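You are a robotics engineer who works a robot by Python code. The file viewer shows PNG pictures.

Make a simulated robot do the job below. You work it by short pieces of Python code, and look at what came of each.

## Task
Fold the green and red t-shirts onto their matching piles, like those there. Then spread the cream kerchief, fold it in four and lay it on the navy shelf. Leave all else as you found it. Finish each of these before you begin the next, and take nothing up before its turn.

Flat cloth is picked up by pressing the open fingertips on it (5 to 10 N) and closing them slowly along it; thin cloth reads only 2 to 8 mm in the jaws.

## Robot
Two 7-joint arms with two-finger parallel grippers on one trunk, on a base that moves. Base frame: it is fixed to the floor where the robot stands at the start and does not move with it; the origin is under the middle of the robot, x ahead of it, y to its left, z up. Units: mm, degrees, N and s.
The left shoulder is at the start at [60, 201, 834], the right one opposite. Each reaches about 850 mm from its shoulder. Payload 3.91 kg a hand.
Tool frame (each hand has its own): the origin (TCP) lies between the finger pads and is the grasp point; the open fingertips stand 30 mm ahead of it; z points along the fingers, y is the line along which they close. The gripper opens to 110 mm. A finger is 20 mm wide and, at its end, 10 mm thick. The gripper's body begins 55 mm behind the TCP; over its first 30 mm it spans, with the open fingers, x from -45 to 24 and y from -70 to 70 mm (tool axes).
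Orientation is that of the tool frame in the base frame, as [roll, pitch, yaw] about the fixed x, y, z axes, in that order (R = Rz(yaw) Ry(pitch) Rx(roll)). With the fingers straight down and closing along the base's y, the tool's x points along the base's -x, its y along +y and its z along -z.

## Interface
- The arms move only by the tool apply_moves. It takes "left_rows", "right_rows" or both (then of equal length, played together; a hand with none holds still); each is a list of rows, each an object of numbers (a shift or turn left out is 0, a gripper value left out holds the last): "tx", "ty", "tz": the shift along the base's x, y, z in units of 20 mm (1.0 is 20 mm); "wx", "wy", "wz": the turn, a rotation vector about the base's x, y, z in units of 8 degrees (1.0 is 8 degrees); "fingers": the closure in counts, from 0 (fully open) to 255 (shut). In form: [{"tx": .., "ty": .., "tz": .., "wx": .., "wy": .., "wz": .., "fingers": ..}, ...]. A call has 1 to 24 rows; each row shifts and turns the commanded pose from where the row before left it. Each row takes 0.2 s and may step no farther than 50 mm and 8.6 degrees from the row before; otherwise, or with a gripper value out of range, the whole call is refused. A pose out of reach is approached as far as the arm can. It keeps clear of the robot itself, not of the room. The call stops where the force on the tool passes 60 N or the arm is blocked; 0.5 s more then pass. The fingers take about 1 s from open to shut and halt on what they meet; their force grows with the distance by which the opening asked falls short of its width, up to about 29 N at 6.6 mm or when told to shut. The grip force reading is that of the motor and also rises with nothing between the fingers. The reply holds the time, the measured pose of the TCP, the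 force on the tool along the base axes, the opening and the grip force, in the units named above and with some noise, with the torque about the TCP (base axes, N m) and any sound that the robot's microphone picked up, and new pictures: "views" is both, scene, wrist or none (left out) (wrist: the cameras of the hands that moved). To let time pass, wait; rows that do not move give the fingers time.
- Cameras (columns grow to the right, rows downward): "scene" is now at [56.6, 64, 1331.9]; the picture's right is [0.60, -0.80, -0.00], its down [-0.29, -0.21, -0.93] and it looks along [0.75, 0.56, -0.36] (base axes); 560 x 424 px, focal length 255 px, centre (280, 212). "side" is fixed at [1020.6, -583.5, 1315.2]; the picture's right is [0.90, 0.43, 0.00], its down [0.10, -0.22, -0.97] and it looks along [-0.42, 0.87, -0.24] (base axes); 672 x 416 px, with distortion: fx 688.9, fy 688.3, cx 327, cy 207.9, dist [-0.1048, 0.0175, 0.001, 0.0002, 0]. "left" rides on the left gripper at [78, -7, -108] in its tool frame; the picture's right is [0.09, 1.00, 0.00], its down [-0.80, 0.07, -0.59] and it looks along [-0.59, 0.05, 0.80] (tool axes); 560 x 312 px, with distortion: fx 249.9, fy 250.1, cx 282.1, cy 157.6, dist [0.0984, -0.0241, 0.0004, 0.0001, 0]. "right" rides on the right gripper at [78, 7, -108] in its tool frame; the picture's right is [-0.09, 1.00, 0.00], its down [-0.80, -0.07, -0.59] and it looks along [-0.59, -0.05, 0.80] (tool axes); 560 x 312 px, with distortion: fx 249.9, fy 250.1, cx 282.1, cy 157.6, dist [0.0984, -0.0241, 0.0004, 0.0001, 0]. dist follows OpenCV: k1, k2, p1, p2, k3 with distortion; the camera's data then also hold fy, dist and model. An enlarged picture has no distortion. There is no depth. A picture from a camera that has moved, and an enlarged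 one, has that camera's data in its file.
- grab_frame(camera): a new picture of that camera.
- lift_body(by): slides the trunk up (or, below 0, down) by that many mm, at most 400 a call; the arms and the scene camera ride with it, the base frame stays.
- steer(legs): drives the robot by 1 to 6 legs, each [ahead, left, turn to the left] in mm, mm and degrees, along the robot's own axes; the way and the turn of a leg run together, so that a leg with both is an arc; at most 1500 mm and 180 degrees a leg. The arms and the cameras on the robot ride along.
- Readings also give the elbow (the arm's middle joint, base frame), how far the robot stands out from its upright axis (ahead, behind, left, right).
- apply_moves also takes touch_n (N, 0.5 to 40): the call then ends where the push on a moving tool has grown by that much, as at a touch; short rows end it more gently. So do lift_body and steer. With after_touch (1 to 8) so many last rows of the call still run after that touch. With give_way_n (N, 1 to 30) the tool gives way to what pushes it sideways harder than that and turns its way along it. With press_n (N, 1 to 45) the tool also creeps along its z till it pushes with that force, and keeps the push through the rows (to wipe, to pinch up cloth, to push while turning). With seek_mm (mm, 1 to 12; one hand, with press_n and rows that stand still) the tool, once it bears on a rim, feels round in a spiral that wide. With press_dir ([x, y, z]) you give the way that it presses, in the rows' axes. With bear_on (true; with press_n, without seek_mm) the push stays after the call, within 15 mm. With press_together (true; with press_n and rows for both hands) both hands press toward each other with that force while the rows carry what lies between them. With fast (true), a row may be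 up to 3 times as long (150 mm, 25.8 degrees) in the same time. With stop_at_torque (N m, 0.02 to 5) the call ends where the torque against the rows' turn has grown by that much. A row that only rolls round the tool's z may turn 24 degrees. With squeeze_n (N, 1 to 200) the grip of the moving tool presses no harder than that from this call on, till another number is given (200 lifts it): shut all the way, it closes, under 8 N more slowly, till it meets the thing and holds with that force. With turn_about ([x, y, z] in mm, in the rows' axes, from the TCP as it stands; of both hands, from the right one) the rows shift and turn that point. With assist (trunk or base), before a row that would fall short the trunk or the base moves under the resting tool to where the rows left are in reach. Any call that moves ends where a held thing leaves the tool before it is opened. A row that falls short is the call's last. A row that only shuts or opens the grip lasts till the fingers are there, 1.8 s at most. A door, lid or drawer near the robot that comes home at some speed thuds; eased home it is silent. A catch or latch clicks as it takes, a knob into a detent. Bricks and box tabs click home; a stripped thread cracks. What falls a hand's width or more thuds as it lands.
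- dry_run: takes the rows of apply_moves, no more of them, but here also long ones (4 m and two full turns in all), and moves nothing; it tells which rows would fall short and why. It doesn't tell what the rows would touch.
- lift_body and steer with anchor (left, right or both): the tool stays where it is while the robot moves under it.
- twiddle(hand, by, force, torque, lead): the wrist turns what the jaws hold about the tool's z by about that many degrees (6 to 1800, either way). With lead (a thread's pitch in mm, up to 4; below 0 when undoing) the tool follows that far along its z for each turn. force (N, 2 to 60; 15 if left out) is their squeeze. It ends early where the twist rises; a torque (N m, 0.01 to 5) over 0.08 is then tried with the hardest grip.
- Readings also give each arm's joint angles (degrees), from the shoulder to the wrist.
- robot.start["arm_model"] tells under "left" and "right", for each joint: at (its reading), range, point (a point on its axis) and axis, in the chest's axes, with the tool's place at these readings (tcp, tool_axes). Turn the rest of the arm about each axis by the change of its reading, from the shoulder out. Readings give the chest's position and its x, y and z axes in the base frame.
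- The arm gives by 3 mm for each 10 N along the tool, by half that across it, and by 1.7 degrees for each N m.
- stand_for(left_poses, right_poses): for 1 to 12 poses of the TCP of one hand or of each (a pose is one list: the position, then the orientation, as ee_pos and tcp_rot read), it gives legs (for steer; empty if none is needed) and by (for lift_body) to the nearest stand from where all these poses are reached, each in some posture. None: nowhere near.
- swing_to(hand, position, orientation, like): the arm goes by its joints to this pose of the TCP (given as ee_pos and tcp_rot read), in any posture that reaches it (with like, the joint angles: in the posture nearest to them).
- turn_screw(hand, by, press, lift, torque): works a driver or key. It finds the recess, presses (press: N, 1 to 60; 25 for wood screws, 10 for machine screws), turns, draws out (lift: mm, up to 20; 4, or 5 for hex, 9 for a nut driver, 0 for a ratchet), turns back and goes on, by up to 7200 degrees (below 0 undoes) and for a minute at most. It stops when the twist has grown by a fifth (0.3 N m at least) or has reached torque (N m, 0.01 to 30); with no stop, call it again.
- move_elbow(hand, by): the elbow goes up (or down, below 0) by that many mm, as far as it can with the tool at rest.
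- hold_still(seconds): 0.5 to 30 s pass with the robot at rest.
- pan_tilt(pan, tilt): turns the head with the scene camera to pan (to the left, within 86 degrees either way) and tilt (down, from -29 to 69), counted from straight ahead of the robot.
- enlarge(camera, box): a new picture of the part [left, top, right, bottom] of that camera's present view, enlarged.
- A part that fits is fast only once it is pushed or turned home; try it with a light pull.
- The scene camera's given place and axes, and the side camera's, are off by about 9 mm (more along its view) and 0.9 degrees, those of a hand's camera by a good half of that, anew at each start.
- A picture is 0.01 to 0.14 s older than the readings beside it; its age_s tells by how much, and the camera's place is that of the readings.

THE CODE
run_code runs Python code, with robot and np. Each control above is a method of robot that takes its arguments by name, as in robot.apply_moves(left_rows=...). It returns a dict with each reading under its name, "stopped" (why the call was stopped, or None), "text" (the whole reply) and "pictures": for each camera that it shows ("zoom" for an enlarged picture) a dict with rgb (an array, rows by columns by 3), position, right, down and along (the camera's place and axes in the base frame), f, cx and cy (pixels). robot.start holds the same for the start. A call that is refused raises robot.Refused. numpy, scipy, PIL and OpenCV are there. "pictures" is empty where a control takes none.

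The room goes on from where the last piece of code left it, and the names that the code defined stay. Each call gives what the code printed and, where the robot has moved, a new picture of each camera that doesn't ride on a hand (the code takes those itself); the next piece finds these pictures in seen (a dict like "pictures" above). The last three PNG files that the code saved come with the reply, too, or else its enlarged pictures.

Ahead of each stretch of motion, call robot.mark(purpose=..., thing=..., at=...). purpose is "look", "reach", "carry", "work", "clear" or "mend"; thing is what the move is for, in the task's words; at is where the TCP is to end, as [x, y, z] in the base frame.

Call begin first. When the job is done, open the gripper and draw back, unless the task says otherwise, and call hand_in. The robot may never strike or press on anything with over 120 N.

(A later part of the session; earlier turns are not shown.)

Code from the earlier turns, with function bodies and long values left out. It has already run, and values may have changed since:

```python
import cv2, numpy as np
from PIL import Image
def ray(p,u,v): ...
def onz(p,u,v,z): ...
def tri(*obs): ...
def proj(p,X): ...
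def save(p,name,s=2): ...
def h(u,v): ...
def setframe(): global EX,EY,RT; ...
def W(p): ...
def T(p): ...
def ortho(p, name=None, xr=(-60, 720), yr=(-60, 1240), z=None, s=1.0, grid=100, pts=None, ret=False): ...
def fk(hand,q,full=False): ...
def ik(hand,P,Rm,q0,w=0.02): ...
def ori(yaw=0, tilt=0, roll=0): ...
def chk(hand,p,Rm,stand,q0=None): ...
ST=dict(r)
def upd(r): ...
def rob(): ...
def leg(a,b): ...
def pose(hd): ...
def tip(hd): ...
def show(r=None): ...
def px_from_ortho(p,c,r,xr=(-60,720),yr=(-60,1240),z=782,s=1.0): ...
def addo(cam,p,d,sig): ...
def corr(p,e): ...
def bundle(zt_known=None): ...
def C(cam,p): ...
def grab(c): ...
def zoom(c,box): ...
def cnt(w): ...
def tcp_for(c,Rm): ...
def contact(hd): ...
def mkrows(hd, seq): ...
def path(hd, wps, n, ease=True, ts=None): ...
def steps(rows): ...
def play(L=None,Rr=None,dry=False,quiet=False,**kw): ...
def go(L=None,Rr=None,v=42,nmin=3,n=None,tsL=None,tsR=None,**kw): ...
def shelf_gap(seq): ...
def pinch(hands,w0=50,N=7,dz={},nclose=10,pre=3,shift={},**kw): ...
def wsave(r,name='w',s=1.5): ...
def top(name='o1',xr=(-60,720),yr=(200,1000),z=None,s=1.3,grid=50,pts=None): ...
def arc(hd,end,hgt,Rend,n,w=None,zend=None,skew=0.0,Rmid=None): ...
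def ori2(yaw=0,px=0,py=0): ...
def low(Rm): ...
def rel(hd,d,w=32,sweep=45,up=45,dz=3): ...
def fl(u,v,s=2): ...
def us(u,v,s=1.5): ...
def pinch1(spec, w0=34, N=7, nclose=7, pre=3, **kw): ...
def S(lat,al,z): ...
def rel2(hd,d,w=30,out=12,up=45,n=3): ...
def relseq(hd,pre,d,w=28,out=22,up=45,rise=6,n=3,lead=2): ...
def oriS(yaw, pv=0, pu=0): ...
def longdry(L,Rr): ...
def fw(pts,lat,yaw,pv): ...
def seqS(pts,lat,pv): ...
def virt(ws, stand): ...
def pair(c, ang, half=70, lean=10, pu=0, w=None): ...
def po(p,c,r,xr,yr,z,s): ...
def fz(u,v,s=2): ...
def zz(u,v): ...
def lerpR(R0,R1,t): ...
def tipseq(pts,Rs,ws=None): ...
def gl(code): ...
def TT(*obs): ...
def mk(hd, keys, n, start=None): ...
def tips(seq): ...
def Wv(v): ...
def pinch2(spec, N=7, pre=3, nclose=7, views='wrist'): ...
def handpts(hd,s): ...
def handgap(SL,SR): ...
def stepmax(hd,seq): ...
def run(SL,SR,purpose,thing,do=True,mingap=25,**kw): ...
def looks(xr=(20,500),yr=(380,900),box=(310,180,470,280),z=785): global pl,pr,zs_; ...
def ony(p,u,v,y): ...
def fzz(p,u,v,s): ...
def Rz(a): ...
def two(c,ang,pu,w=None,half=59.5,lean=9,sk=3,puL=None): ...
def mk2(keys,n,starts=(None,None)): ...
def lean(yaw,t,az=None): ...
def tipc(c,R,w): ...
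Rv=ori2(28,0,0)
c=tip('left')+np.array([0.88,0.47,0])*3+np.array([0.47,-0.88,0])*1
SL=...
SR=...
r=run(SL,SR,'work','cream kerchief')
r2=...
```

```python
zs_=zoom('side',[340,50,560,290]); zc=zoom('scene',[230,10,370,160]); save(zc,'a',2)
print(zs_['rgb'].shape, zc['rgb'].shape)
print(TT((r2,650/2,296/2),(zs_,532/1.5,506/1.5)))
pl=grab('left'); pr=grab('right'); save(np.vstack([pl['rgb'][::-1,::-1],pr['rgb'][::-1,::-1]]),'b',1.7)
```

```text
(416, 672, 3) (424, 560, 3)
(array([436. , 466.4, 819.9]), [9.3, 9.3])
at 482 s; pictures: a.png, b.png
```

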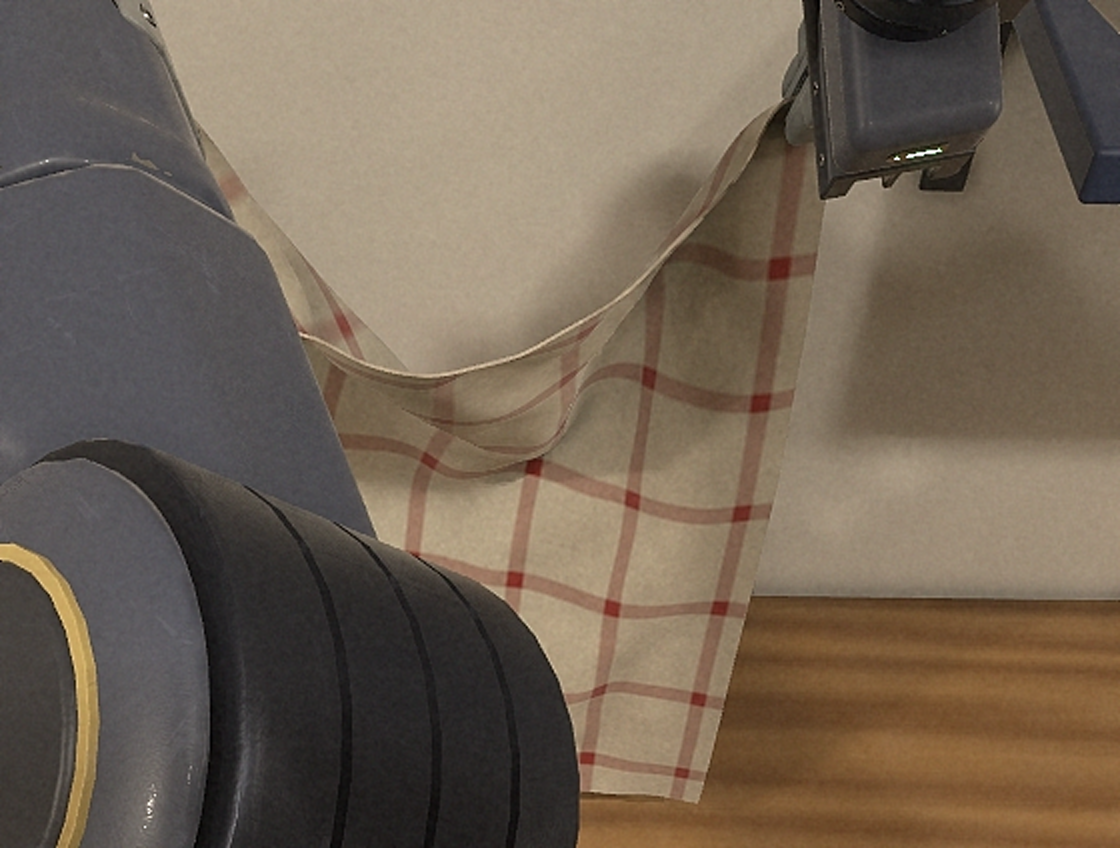

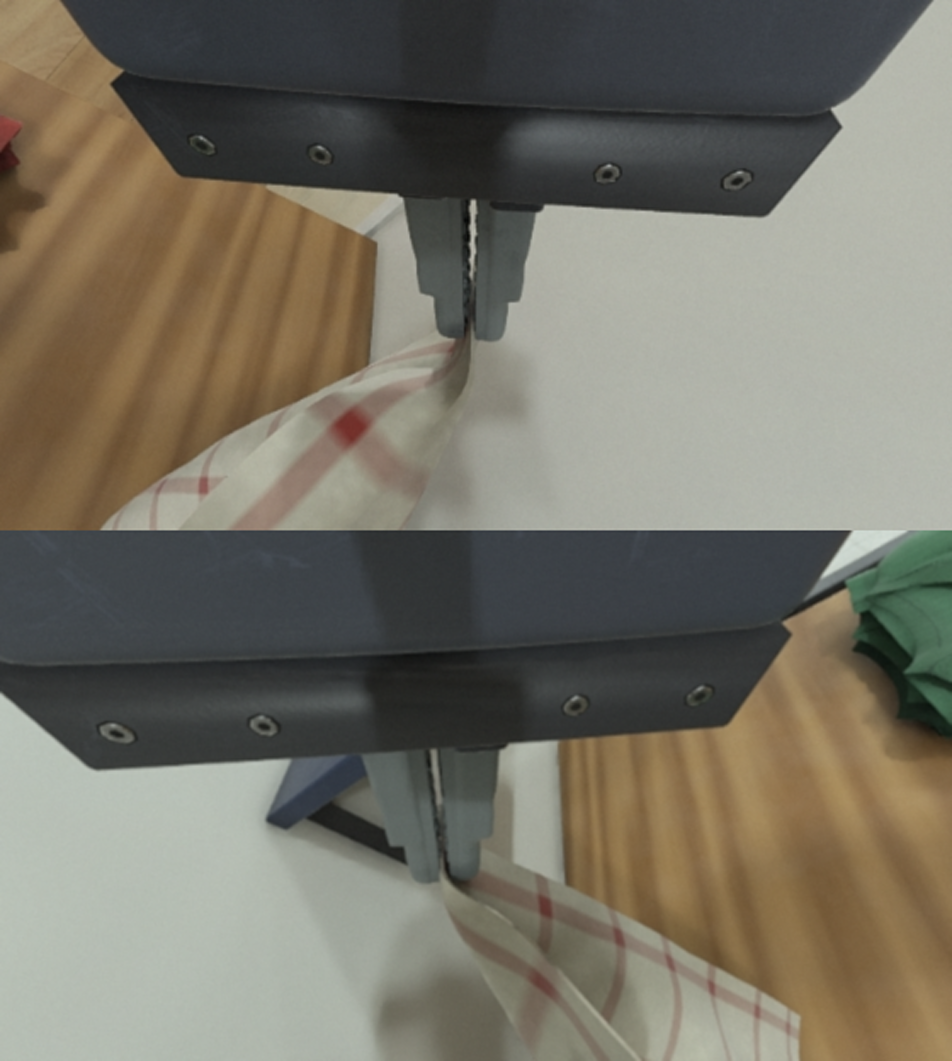

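```python
def onx(p,u,v,x):
    o_,d_=ray(p,u,v); o=T(np.array(o_)); d=T(np.array(o_)+np.array(d_))-o
    return (o+d*(x-o[0])/d[0]).round(1)
print(tip('right'),proj(zc,W([tip('right')]))*2, proj(zs_,W([tip('right')]))*1.5)
for uv in [(778,268),(760,403),(741,514),(720,608),(698,698),(681,773),(698,802),(611,608),(514,580),(586,760),(428,462),(535,467),(633,500)]:
    print(uv,onx(zc,uv[0]/2,uv[1]/2,442))
print(TT((zc,430/2,376/2),(zs_,460/1.5,157/1.5)))
z2=zoom('side',[430,70,510,160]); save(z2,'a',2)
```

```text
[ 445.2  483.9 1190.2] [[809.4 102. ]] [[563.9 112.9]]
(778, 268) [ 442.   483.8 1129.5]
(760, 403) [ 442.   479.5 1069.2]
(741, 514) [ 442.   477.5 1011. ]
(720, 608) [442.  478.  954.3]
(698, 698) [442.  479.7 891.9]
(681, 773) [442.  480.5 832.7]
(698, 802) [442.  466.5 808. ]
(611, 608) [442.  535.1 953.4]
(514, 580) [442.  586.9 970.3]
(586, 760) [442.  538.3 842.5]
(428, 462) [ 442.   630.8 1037.2]
(535, 467) [ 442.   579.9 1035.3]
(633, 500) [ 442.   531.3 1018.1]
(array([ 364. ,  628.2, 1133. ]), [2.4, 2.4])
at 483 s; pictures: a.png
```

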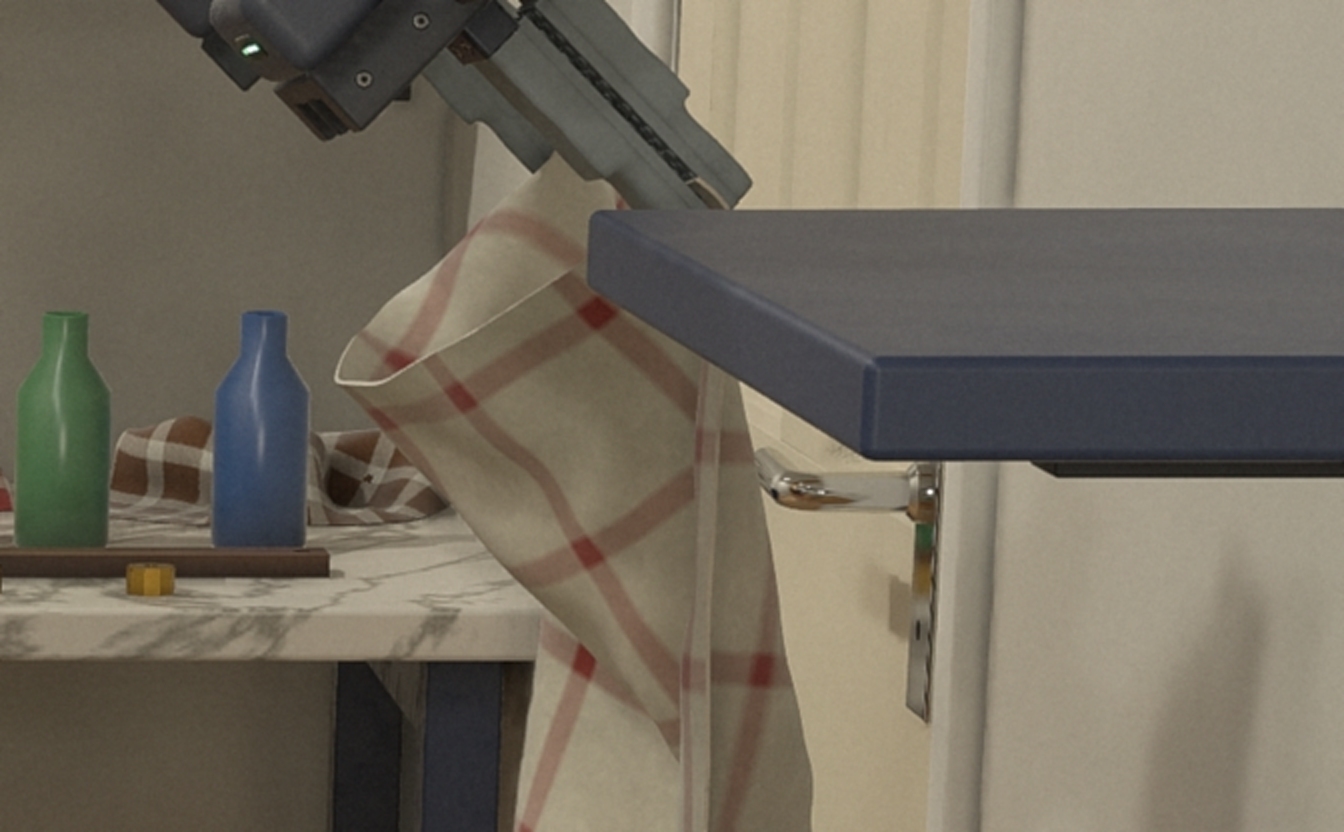

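```python
SL=mk('left',[(1,(495,810,1165),ori2(86,48,0),None)],6)
SR=mk('right',[(1,(495,466,1200),ori2(-86,48,0),None)],6)
r=run(SL,SR,'work','cream kerchief',mingap=20)
if r:
    zs_=zoom('side',[420,60,560,270]); save(zs_,'b',2)
    zc=zoom('scene',[180,0,380,170]); save(zc,'a',2)
    pl=grab('left'); pr=grab('right'); save(np.vstack([pl['rgb'][::-1,::-1],pr['rgb'][::-1,::-1]]),'c',1.7)
```

```text
left step 19 1.1 shelf 282 end [ 495.  810. 1165.]
right step 13 1.2 shelf 47 end [ 495.  466. 1200.]
hand gap 72
{'left_rows': [18.6, 1.1], 'right_rows': [12.8, 1.2]}
every row is in reach
stopped: None
   left joints allow a turn about the tool's z of: [270.0, -120.0] | right joints allow a turn about the tool's z of: [100.0, -290.0] | stops so far: 1
t 484.4 rob [-212.6  615.5    0.4] chest z 1034.3
  left tip [ 495.5  809.9 1165.2] zaxis [0.74, 0.0, -0.67] yaxis [-0.67, 0.07, -0.74] w 2.6 gf 28.6 F [0.9 0.5 0. ] q [-48, 56, -90, 64, 61, 53, 57] elb [  33.  688. 1285.]
  right tip [ 495.2  466.3 1200.2] zaxis [0.74, -0.0, -0.67] yaxis [0.67, 0.06, 0.74] w 1.8 gf 19.4 F [-1.2  0.3 -2.8] q [-27, 34, -15, 56, -24, 49, 104] elb [  16.  397. 1328.]
at 486 s; pictures: scene, side, b.png, a.png, c.png
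```

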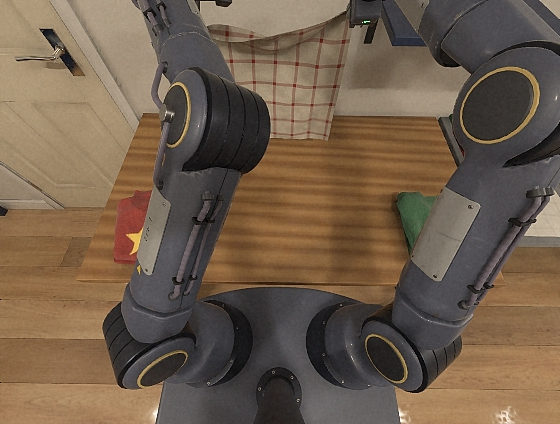

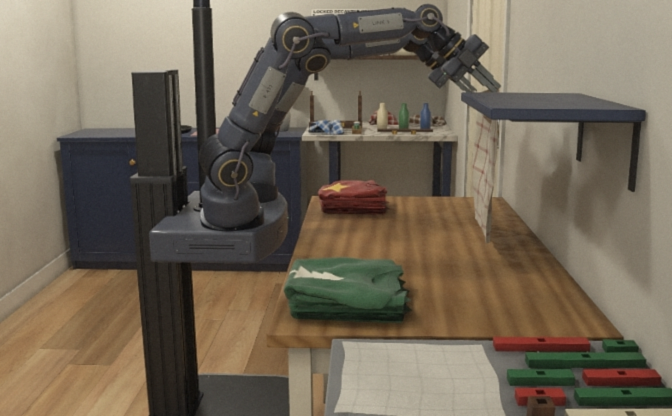

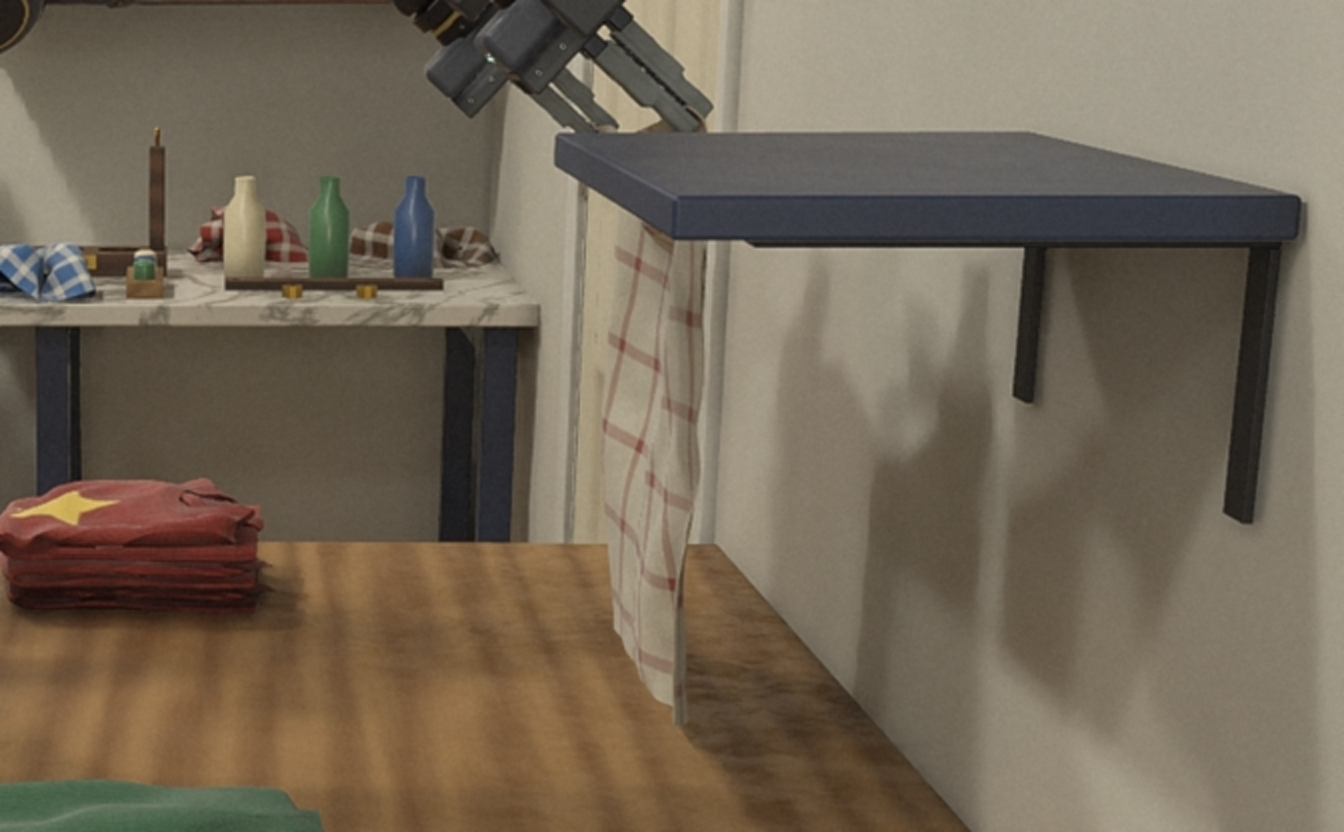

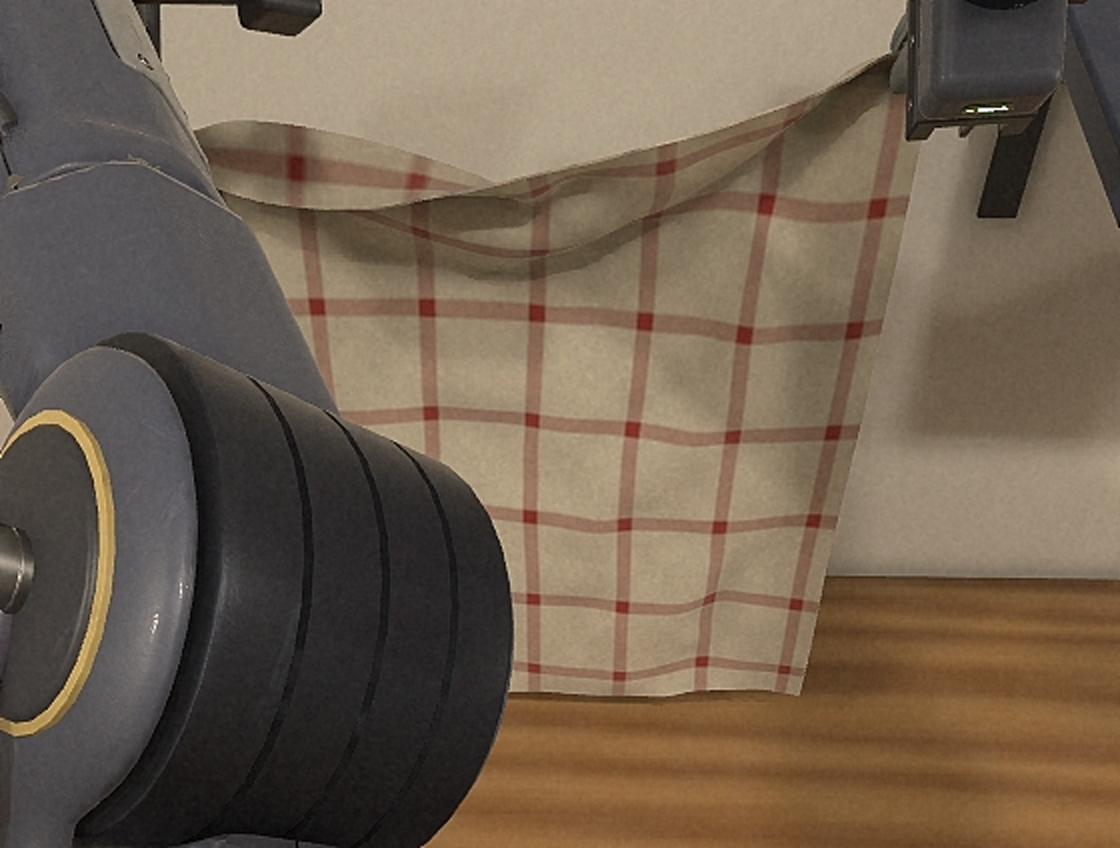

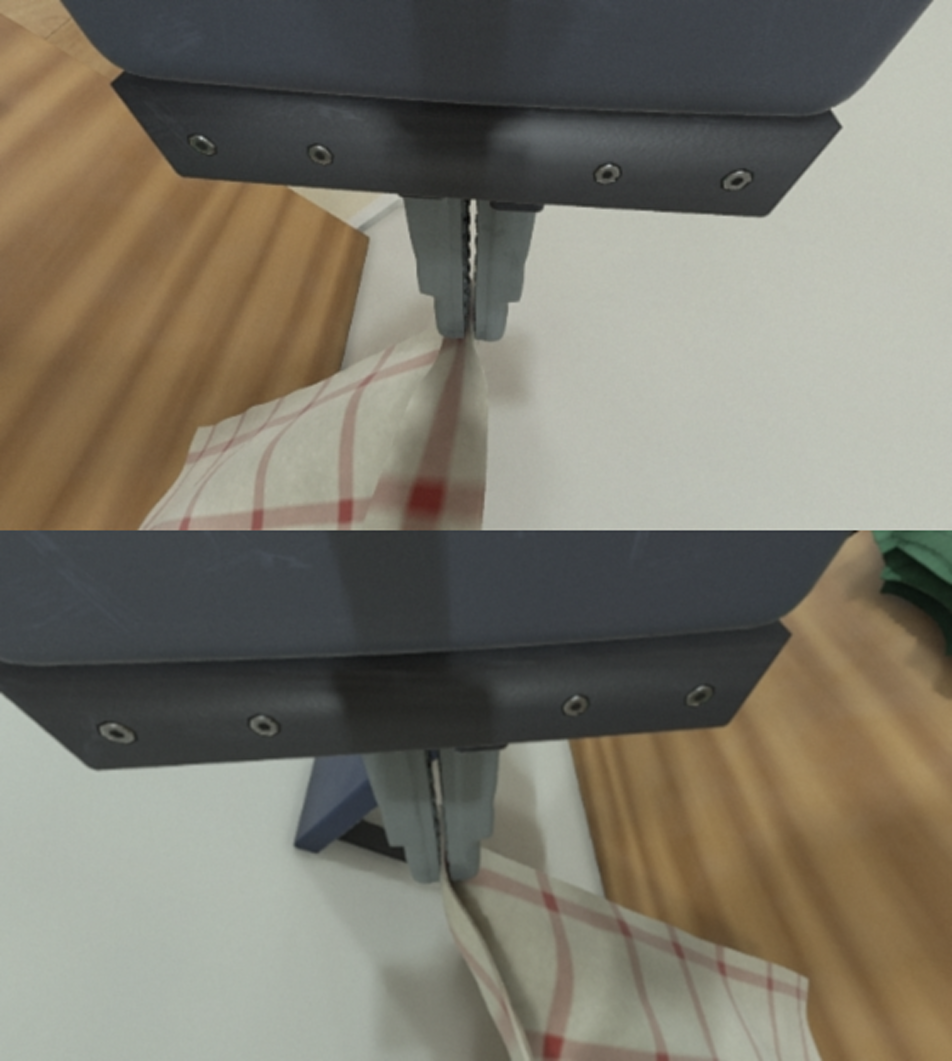

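```python
path=[(0.12,(484,1174),(0,-35),48),(0.26,(432,1136),(2,-35),44),(0.5,(320,1038),(10,-33),33),(0.78,(180,908),(22,-26),17),(1,(80,818),(36,-4),3)]
KL=[];KR=[]
for t,(x,z),(dx,dz),px in path:
    KR.append((t,(x,460,z),ori2(-88,px,0),None)); KL.append((t,(x+dx,816,z+dz),ori2(88,px,0),None))
SL=mk('left',KL,24); SR=mk('right',KR,24)
r=run(SL,SR,'work','cream kerchief',mingap=20)
if r: looks(xr=(20,560),yr=(380,900),box=(300,170,520,280))
```

```text
left step 26 2.7 shelf 321 end [116. 816. 814.]
right step 33 2.7 shelf 41 end [ 80. 460. 818.]
hand gap 147
{'left_rows': [26.4, 2.7], 'right_rows': [32.5, 2.7]}
every row is in reach
stopped: None
   left joints allow a turn about the tool's z of: [310.0, -150.0] | right joints allow a turn about the tool's z of: [120.0, -340.0] | stops so far: 1
t 492.9 rob [-212.6  615.5    0.4] chest z 1034.7
  left tip [116.  815.9 813.6] zaxis [0.05, 0.0, -1.0] yaxis [-1.0, 0.03, -0.05] w 2.6 gf 29.4 F [ 0.2 -0.4 -0.5] q [-60, 59, -75, 134, 66, 39, 28] elb [  -6.  643. 1285.]
  right tip [ 79.4 460.1 817.8] zaxis [0.06, 0.0, -1.0] yaxis [1.0, 0.04, 0.06] w 1.8 gf 20.2 F [-0.1  0.   0.1] q [-32, 27, -21, 140, -36, 18, 134] elb [ -20.  388. 1345.]
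at 493 s; pictures: scene, side, b.png, a.png, c.png
```

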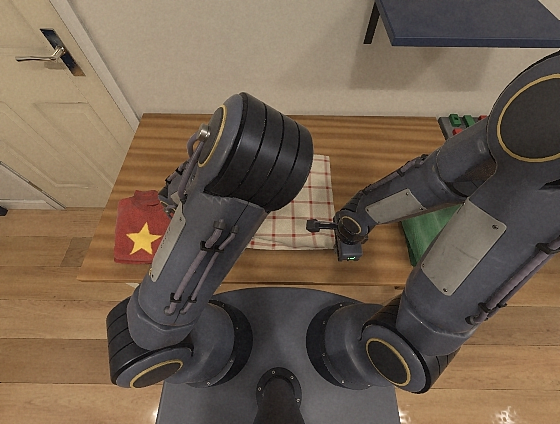

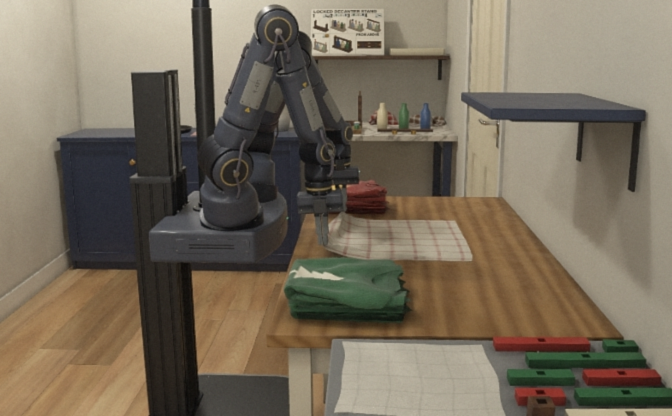

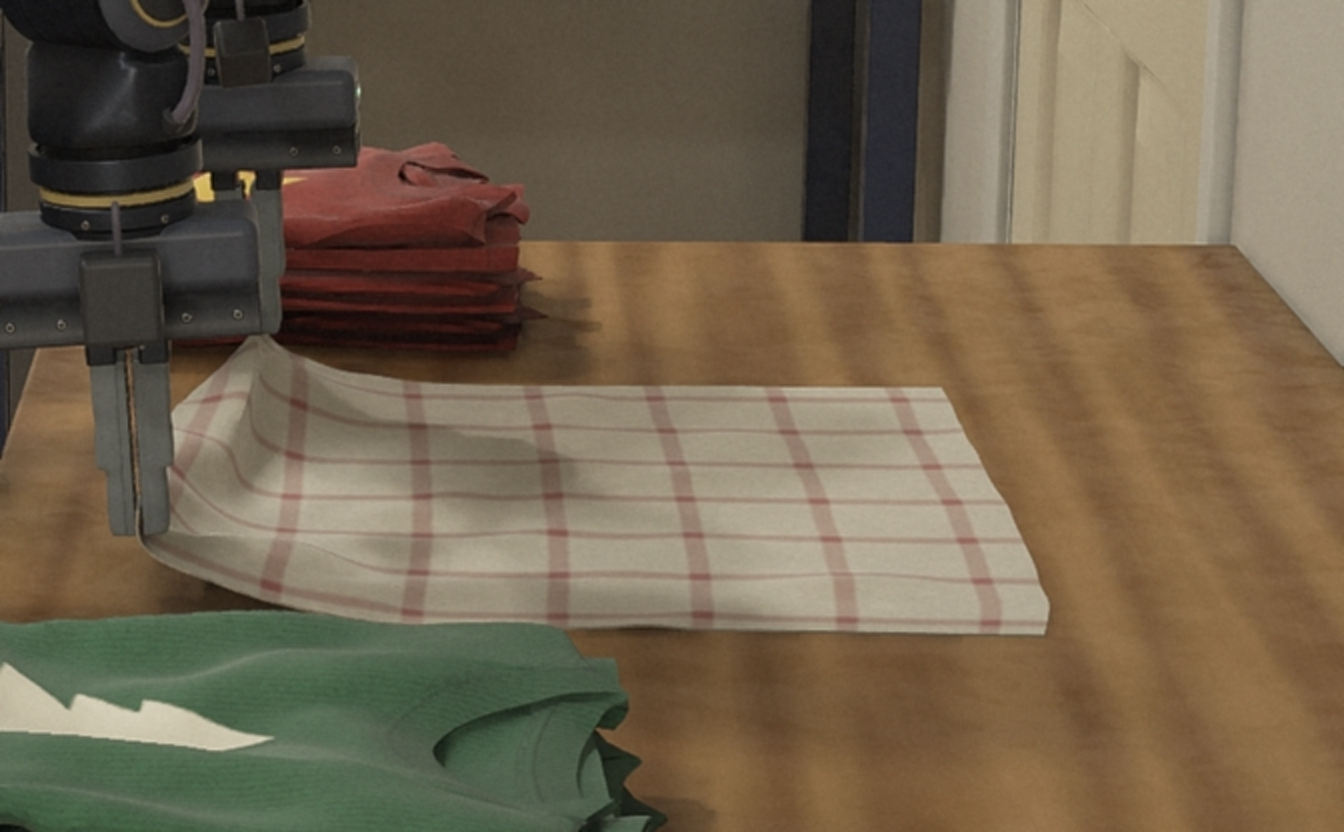

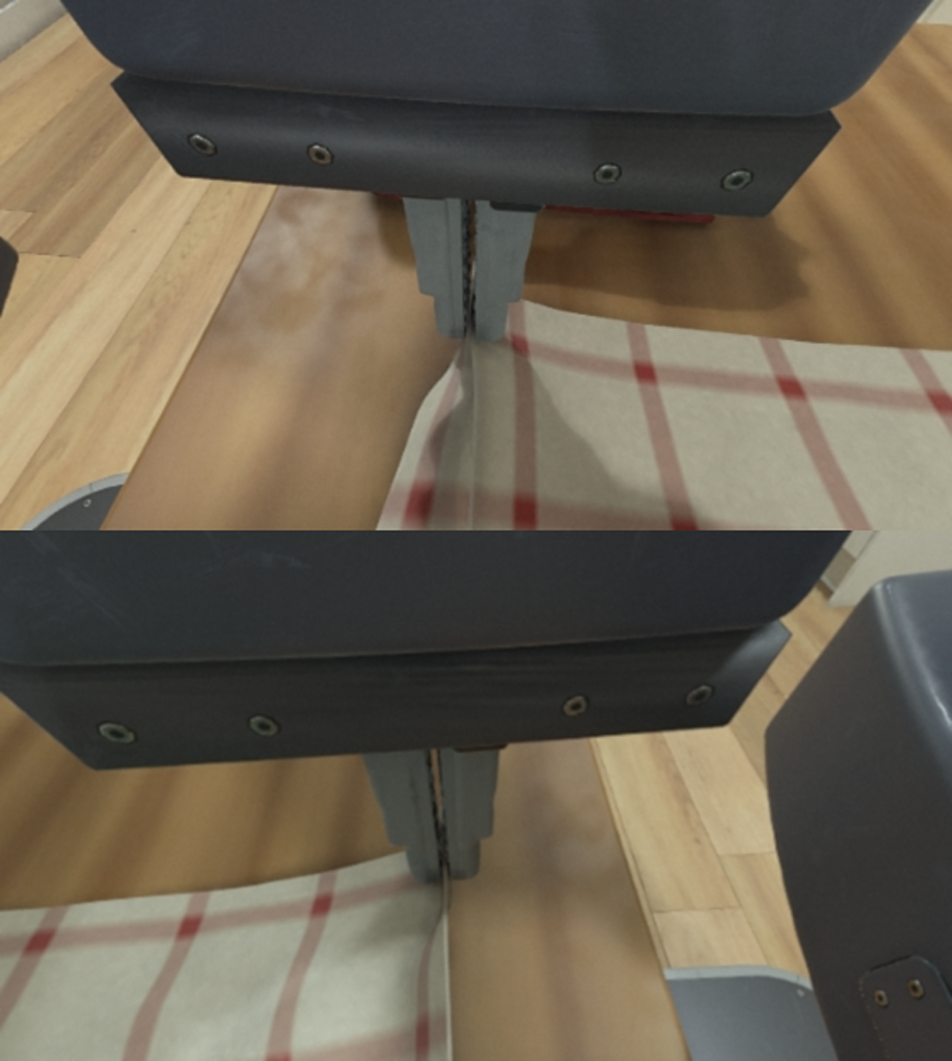

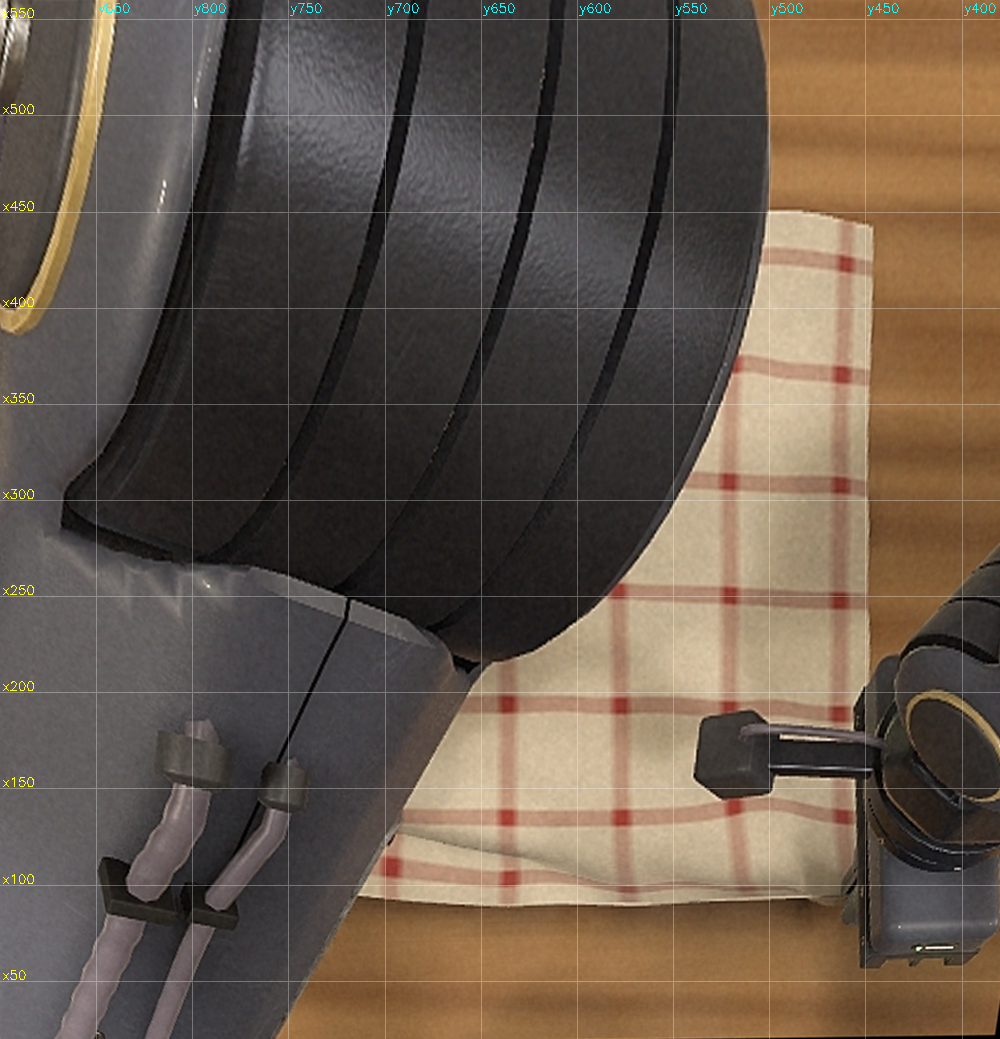

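```python
tl,tr=tip('left'),tip('right')
KL=[(0.08,tl+[-1,0,-1],ori2(88,3,0),4),(0.3,tl+[-24,0,-1],ori2(88,3,0),46),(0.5,tl+[-28,0,40],ori2(89,2,0),46),(0.78,(190,821,852),ori2(90,0,0),46),(1,(250,823,822),ori2(90,0,0),46)]
KR=[(0.08,tr+[-1,0,-3],ori2(-88,3,0),4),(0.3,tr+[-14,0,-8],ori2(-88,3,0),30),(0.5,tr+[-14,0,34],ori2(-89,2,0),46),(0.78,(180,461,852),ori2(-90,0,0),46),(1,(250,461,822),ori2(-90,0,0),46)]
SL=mk('left',KL,16); SR=mk('right',KR,16)
r=run(SL,SR,'clear','cream kerchief',mingap=20)
if r: looks(xr=(20,560),yr=(380,900),box=(300,170,520,280))
```

```text
left step 30 0.5 shelf 410 end [250. 823. 822.]
right step 34 0.5 shelf 137 end [250. 461. 822.]
hand gap 155
{'left_rows': [30.1, 0.5], 'right_rows': [33.7, 0.5]}
every row is in reach
stopped: None
   left joints allow a turn about the tool's z of: [300.0, -130.0] | right joints allow a turn about the tool's z of: [100.0, -320.0] | stops so far: 1
t 496.6 rob [-212.6  615.5    0.4] chest z 1034.3
  left tip [250.  822.4 821.8] zaxis [0.0, 0.0, -1.0] yaxis [-1.0, 0.0, -0.0] w 46.3 gf 0.1 F [-0.  -0.5  0. ] q [-48, 68, -75, 104, 56, 56, 46] elb [  60.  643. 1232.]
  right tip [249.8 460.3 821.7] zaxis [-0.0, -0.0, -1.0] yaxis [1.0, 0.0, -0.0] w 46.0 gf 0.1 F [-0.3 -0.3  0.7] q [-16, 41, -11, 104, -20, 40, 113] elb [  61.  383. 1295.]
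at 497 s; pictures: scene, side, b.png, a.png, c.png
```

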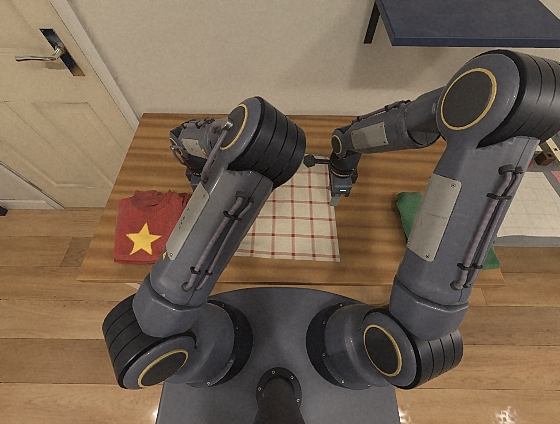

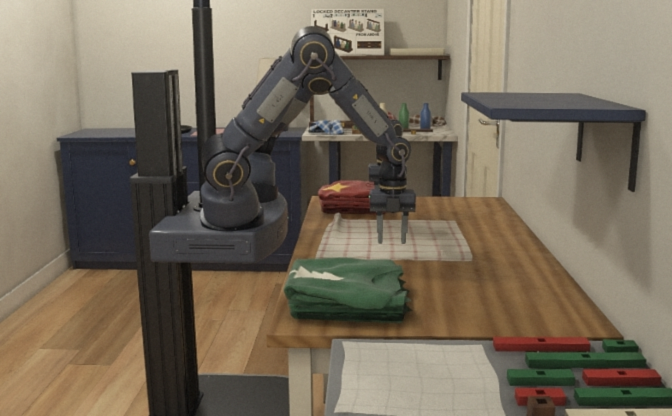

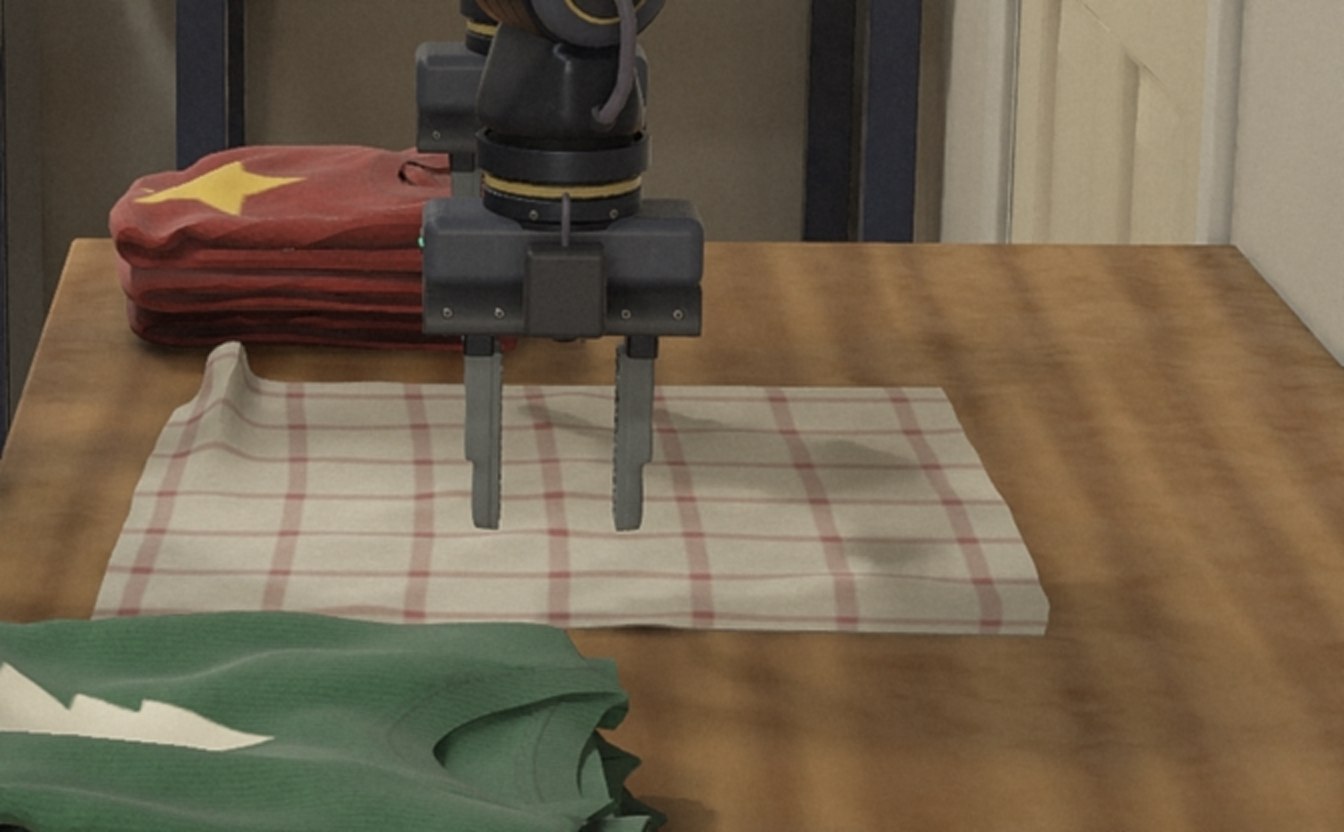

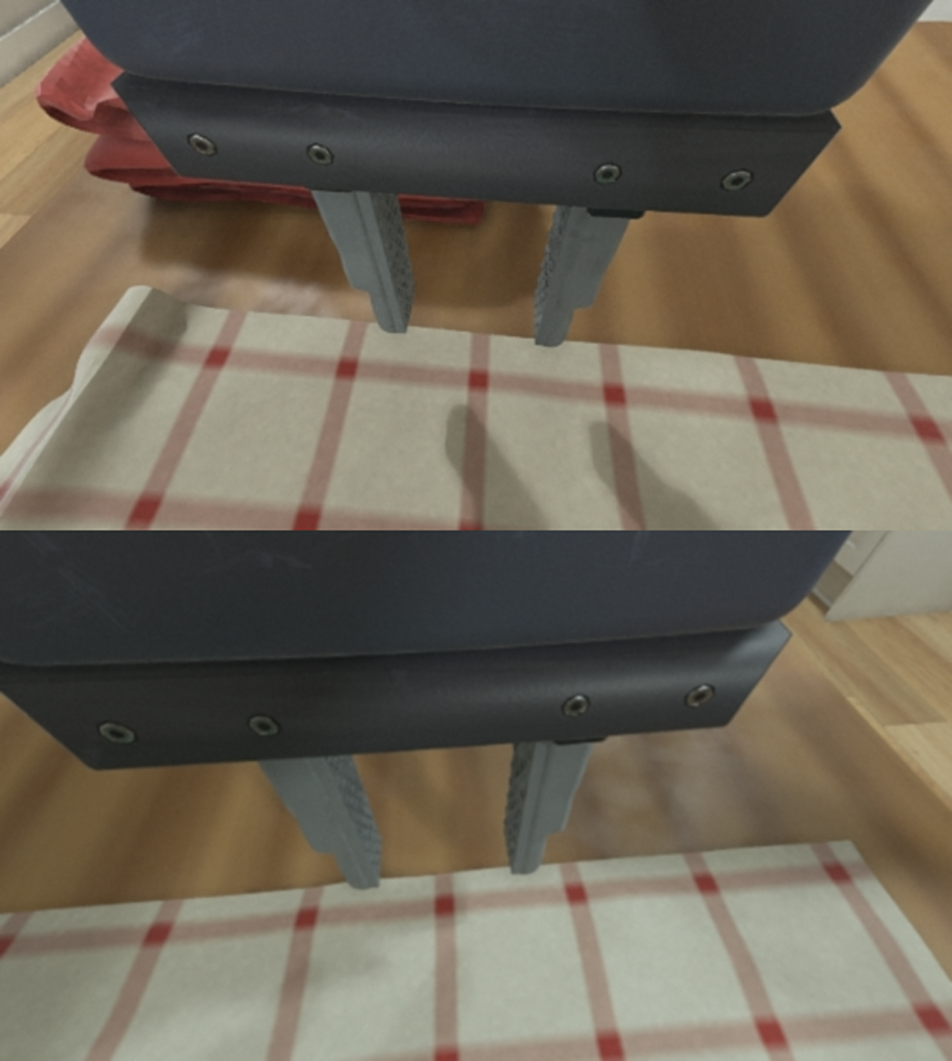

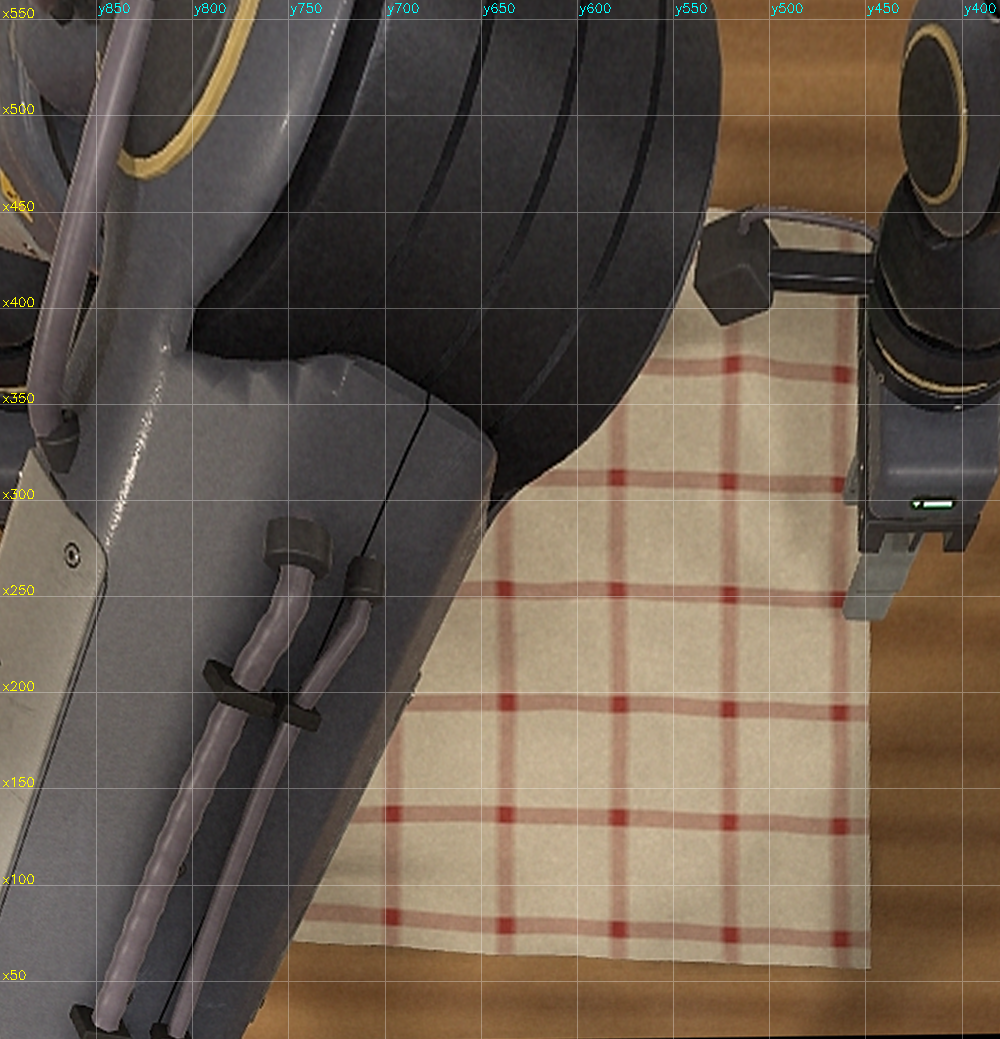

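```python
ortho(pl,'a',xr=(30,480),yr=(740,880),z=781,s=2.4,grid=20); ortho(pr,'b',xr=(30,480),yr=(410,550),z=781,s=2.4,grid=20)
A=np.array(Image.open('a.png'));B=np.array(Image.open('b.png'))
q=zoom('side',[310,205,480,270]); ortho(q,'c',xr=(30,480),yr=(420,870),z=777,s=2.4,grid=50)
Image.fromarray(np.hstack([A,B])).save('a.png')
save(zoom('side',[315,200,375,240]),'b',1.5)
Image.open('c.png').save('c.png')
```

```text
at 497 s; pictures: a.png, b.png, c.png
```

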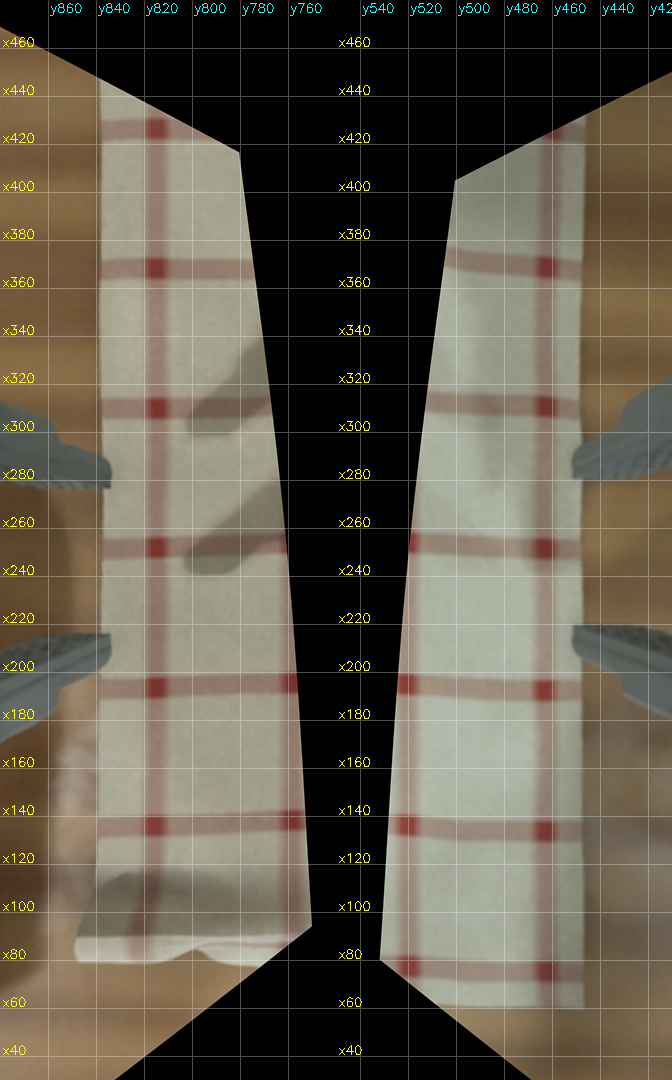

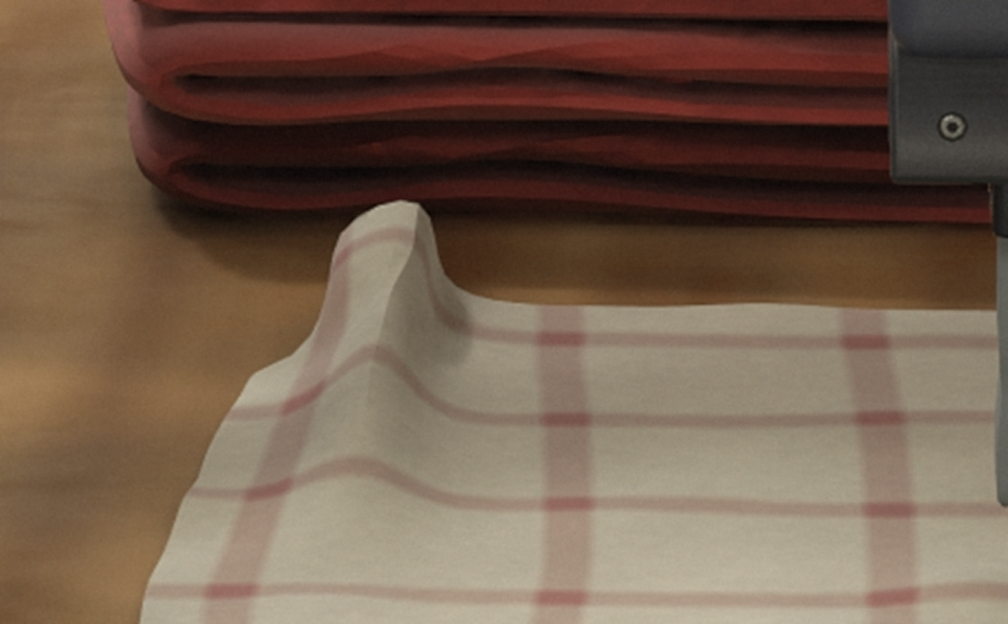

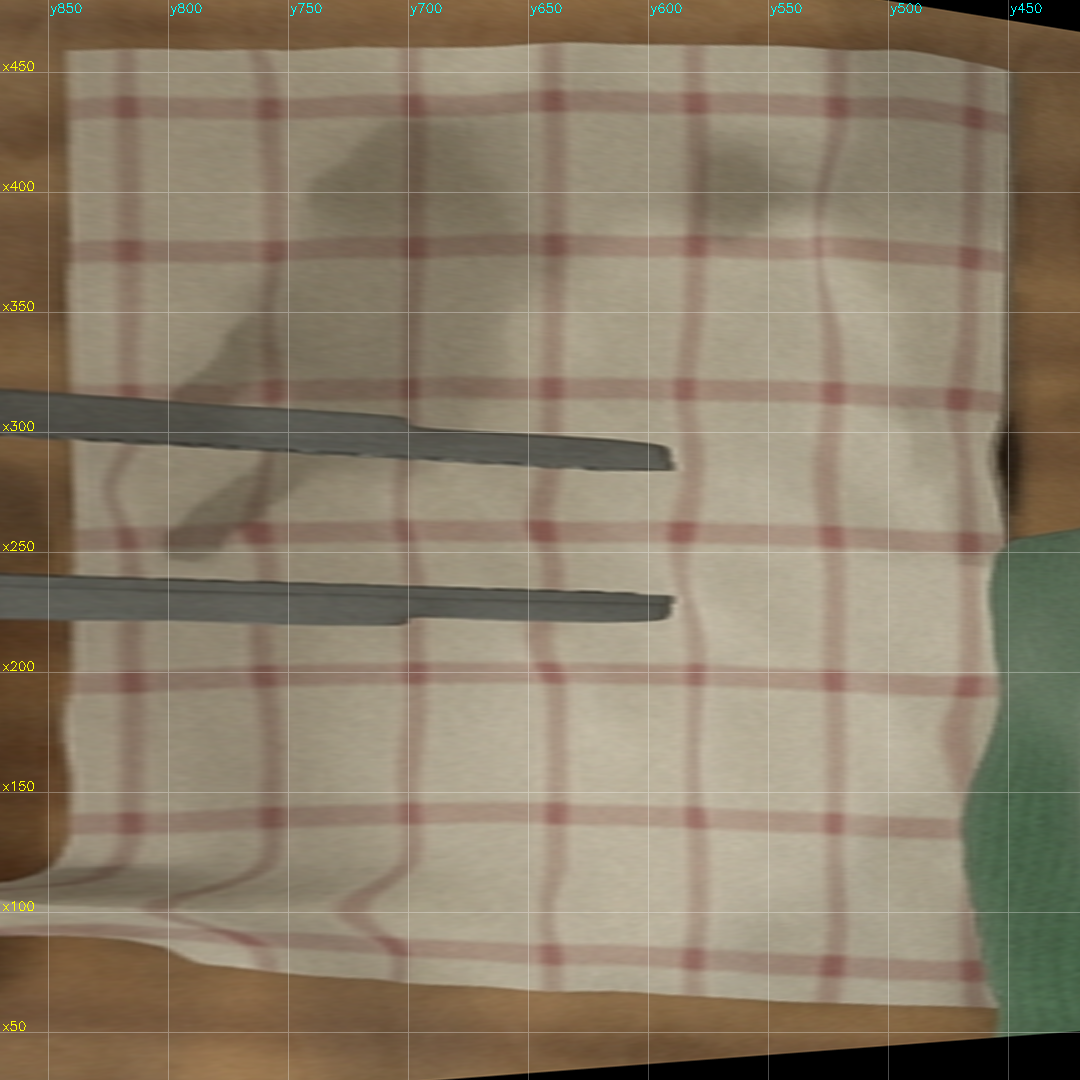

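```python
SL=mk('left',[(1,(256.5,824.5,784.5),ori2(90,0,0),None)],3); SR=mk('right',[(1,(253.5,461,784.5),ori2(-90,0,0),None)],3)
r=run(SL,SR,'reach','cream kerchief',quiet=True)
if r:
    pinch2({'left':(0,0),'right':(0,0)},N=8,pre=3,nclose=10)
    looks(xr=(20,560),yr=(380,900),box=(300,170,520,280))
```

```text
left step 18 0.1 shelf 412 end [256. 824. 784.]
right step 18 0.1 shelf 142 end [254. 461. 784.]
hand gap 162
{'left_rows': [18.3, 0.1], 'right_rows': [18.0, 0.1]}
every row is in reach
stopped: None
   left joints allow a turn about the tool's z of: [300.0, -130.0] | right joints allow a turn about the tool's z of: [100.0, -320.0] | stops so far: 1
t 506.0 rob [-212.6  615.5    0.4] chest z 1034.6
  left tip [257.  824.9 781.5] zaxis [0.0, -0.0, -1.0] yaxis [-1.0, -0.0, -0.0] w 2.6 gf 28.9 F [-0.2 -0.5  7.8] q [-42, 71, -69, 102, 60, 51, 45] elb [  83.  653. 1212.]
  right tip [254.5 461.2 781.4] zaxis [0.0, 0.0, -1.0] yaxis [1.0, -0.01, 0.0] w 2.9 gf 6.2 F [ 1.5 -1.8 10.5] q [-14, 47, -12, 102, -20, 35, 113] elb [  87.  393. 1273.]
at 506 s; pictures: scene, side, b.png, a.png, c.png
```

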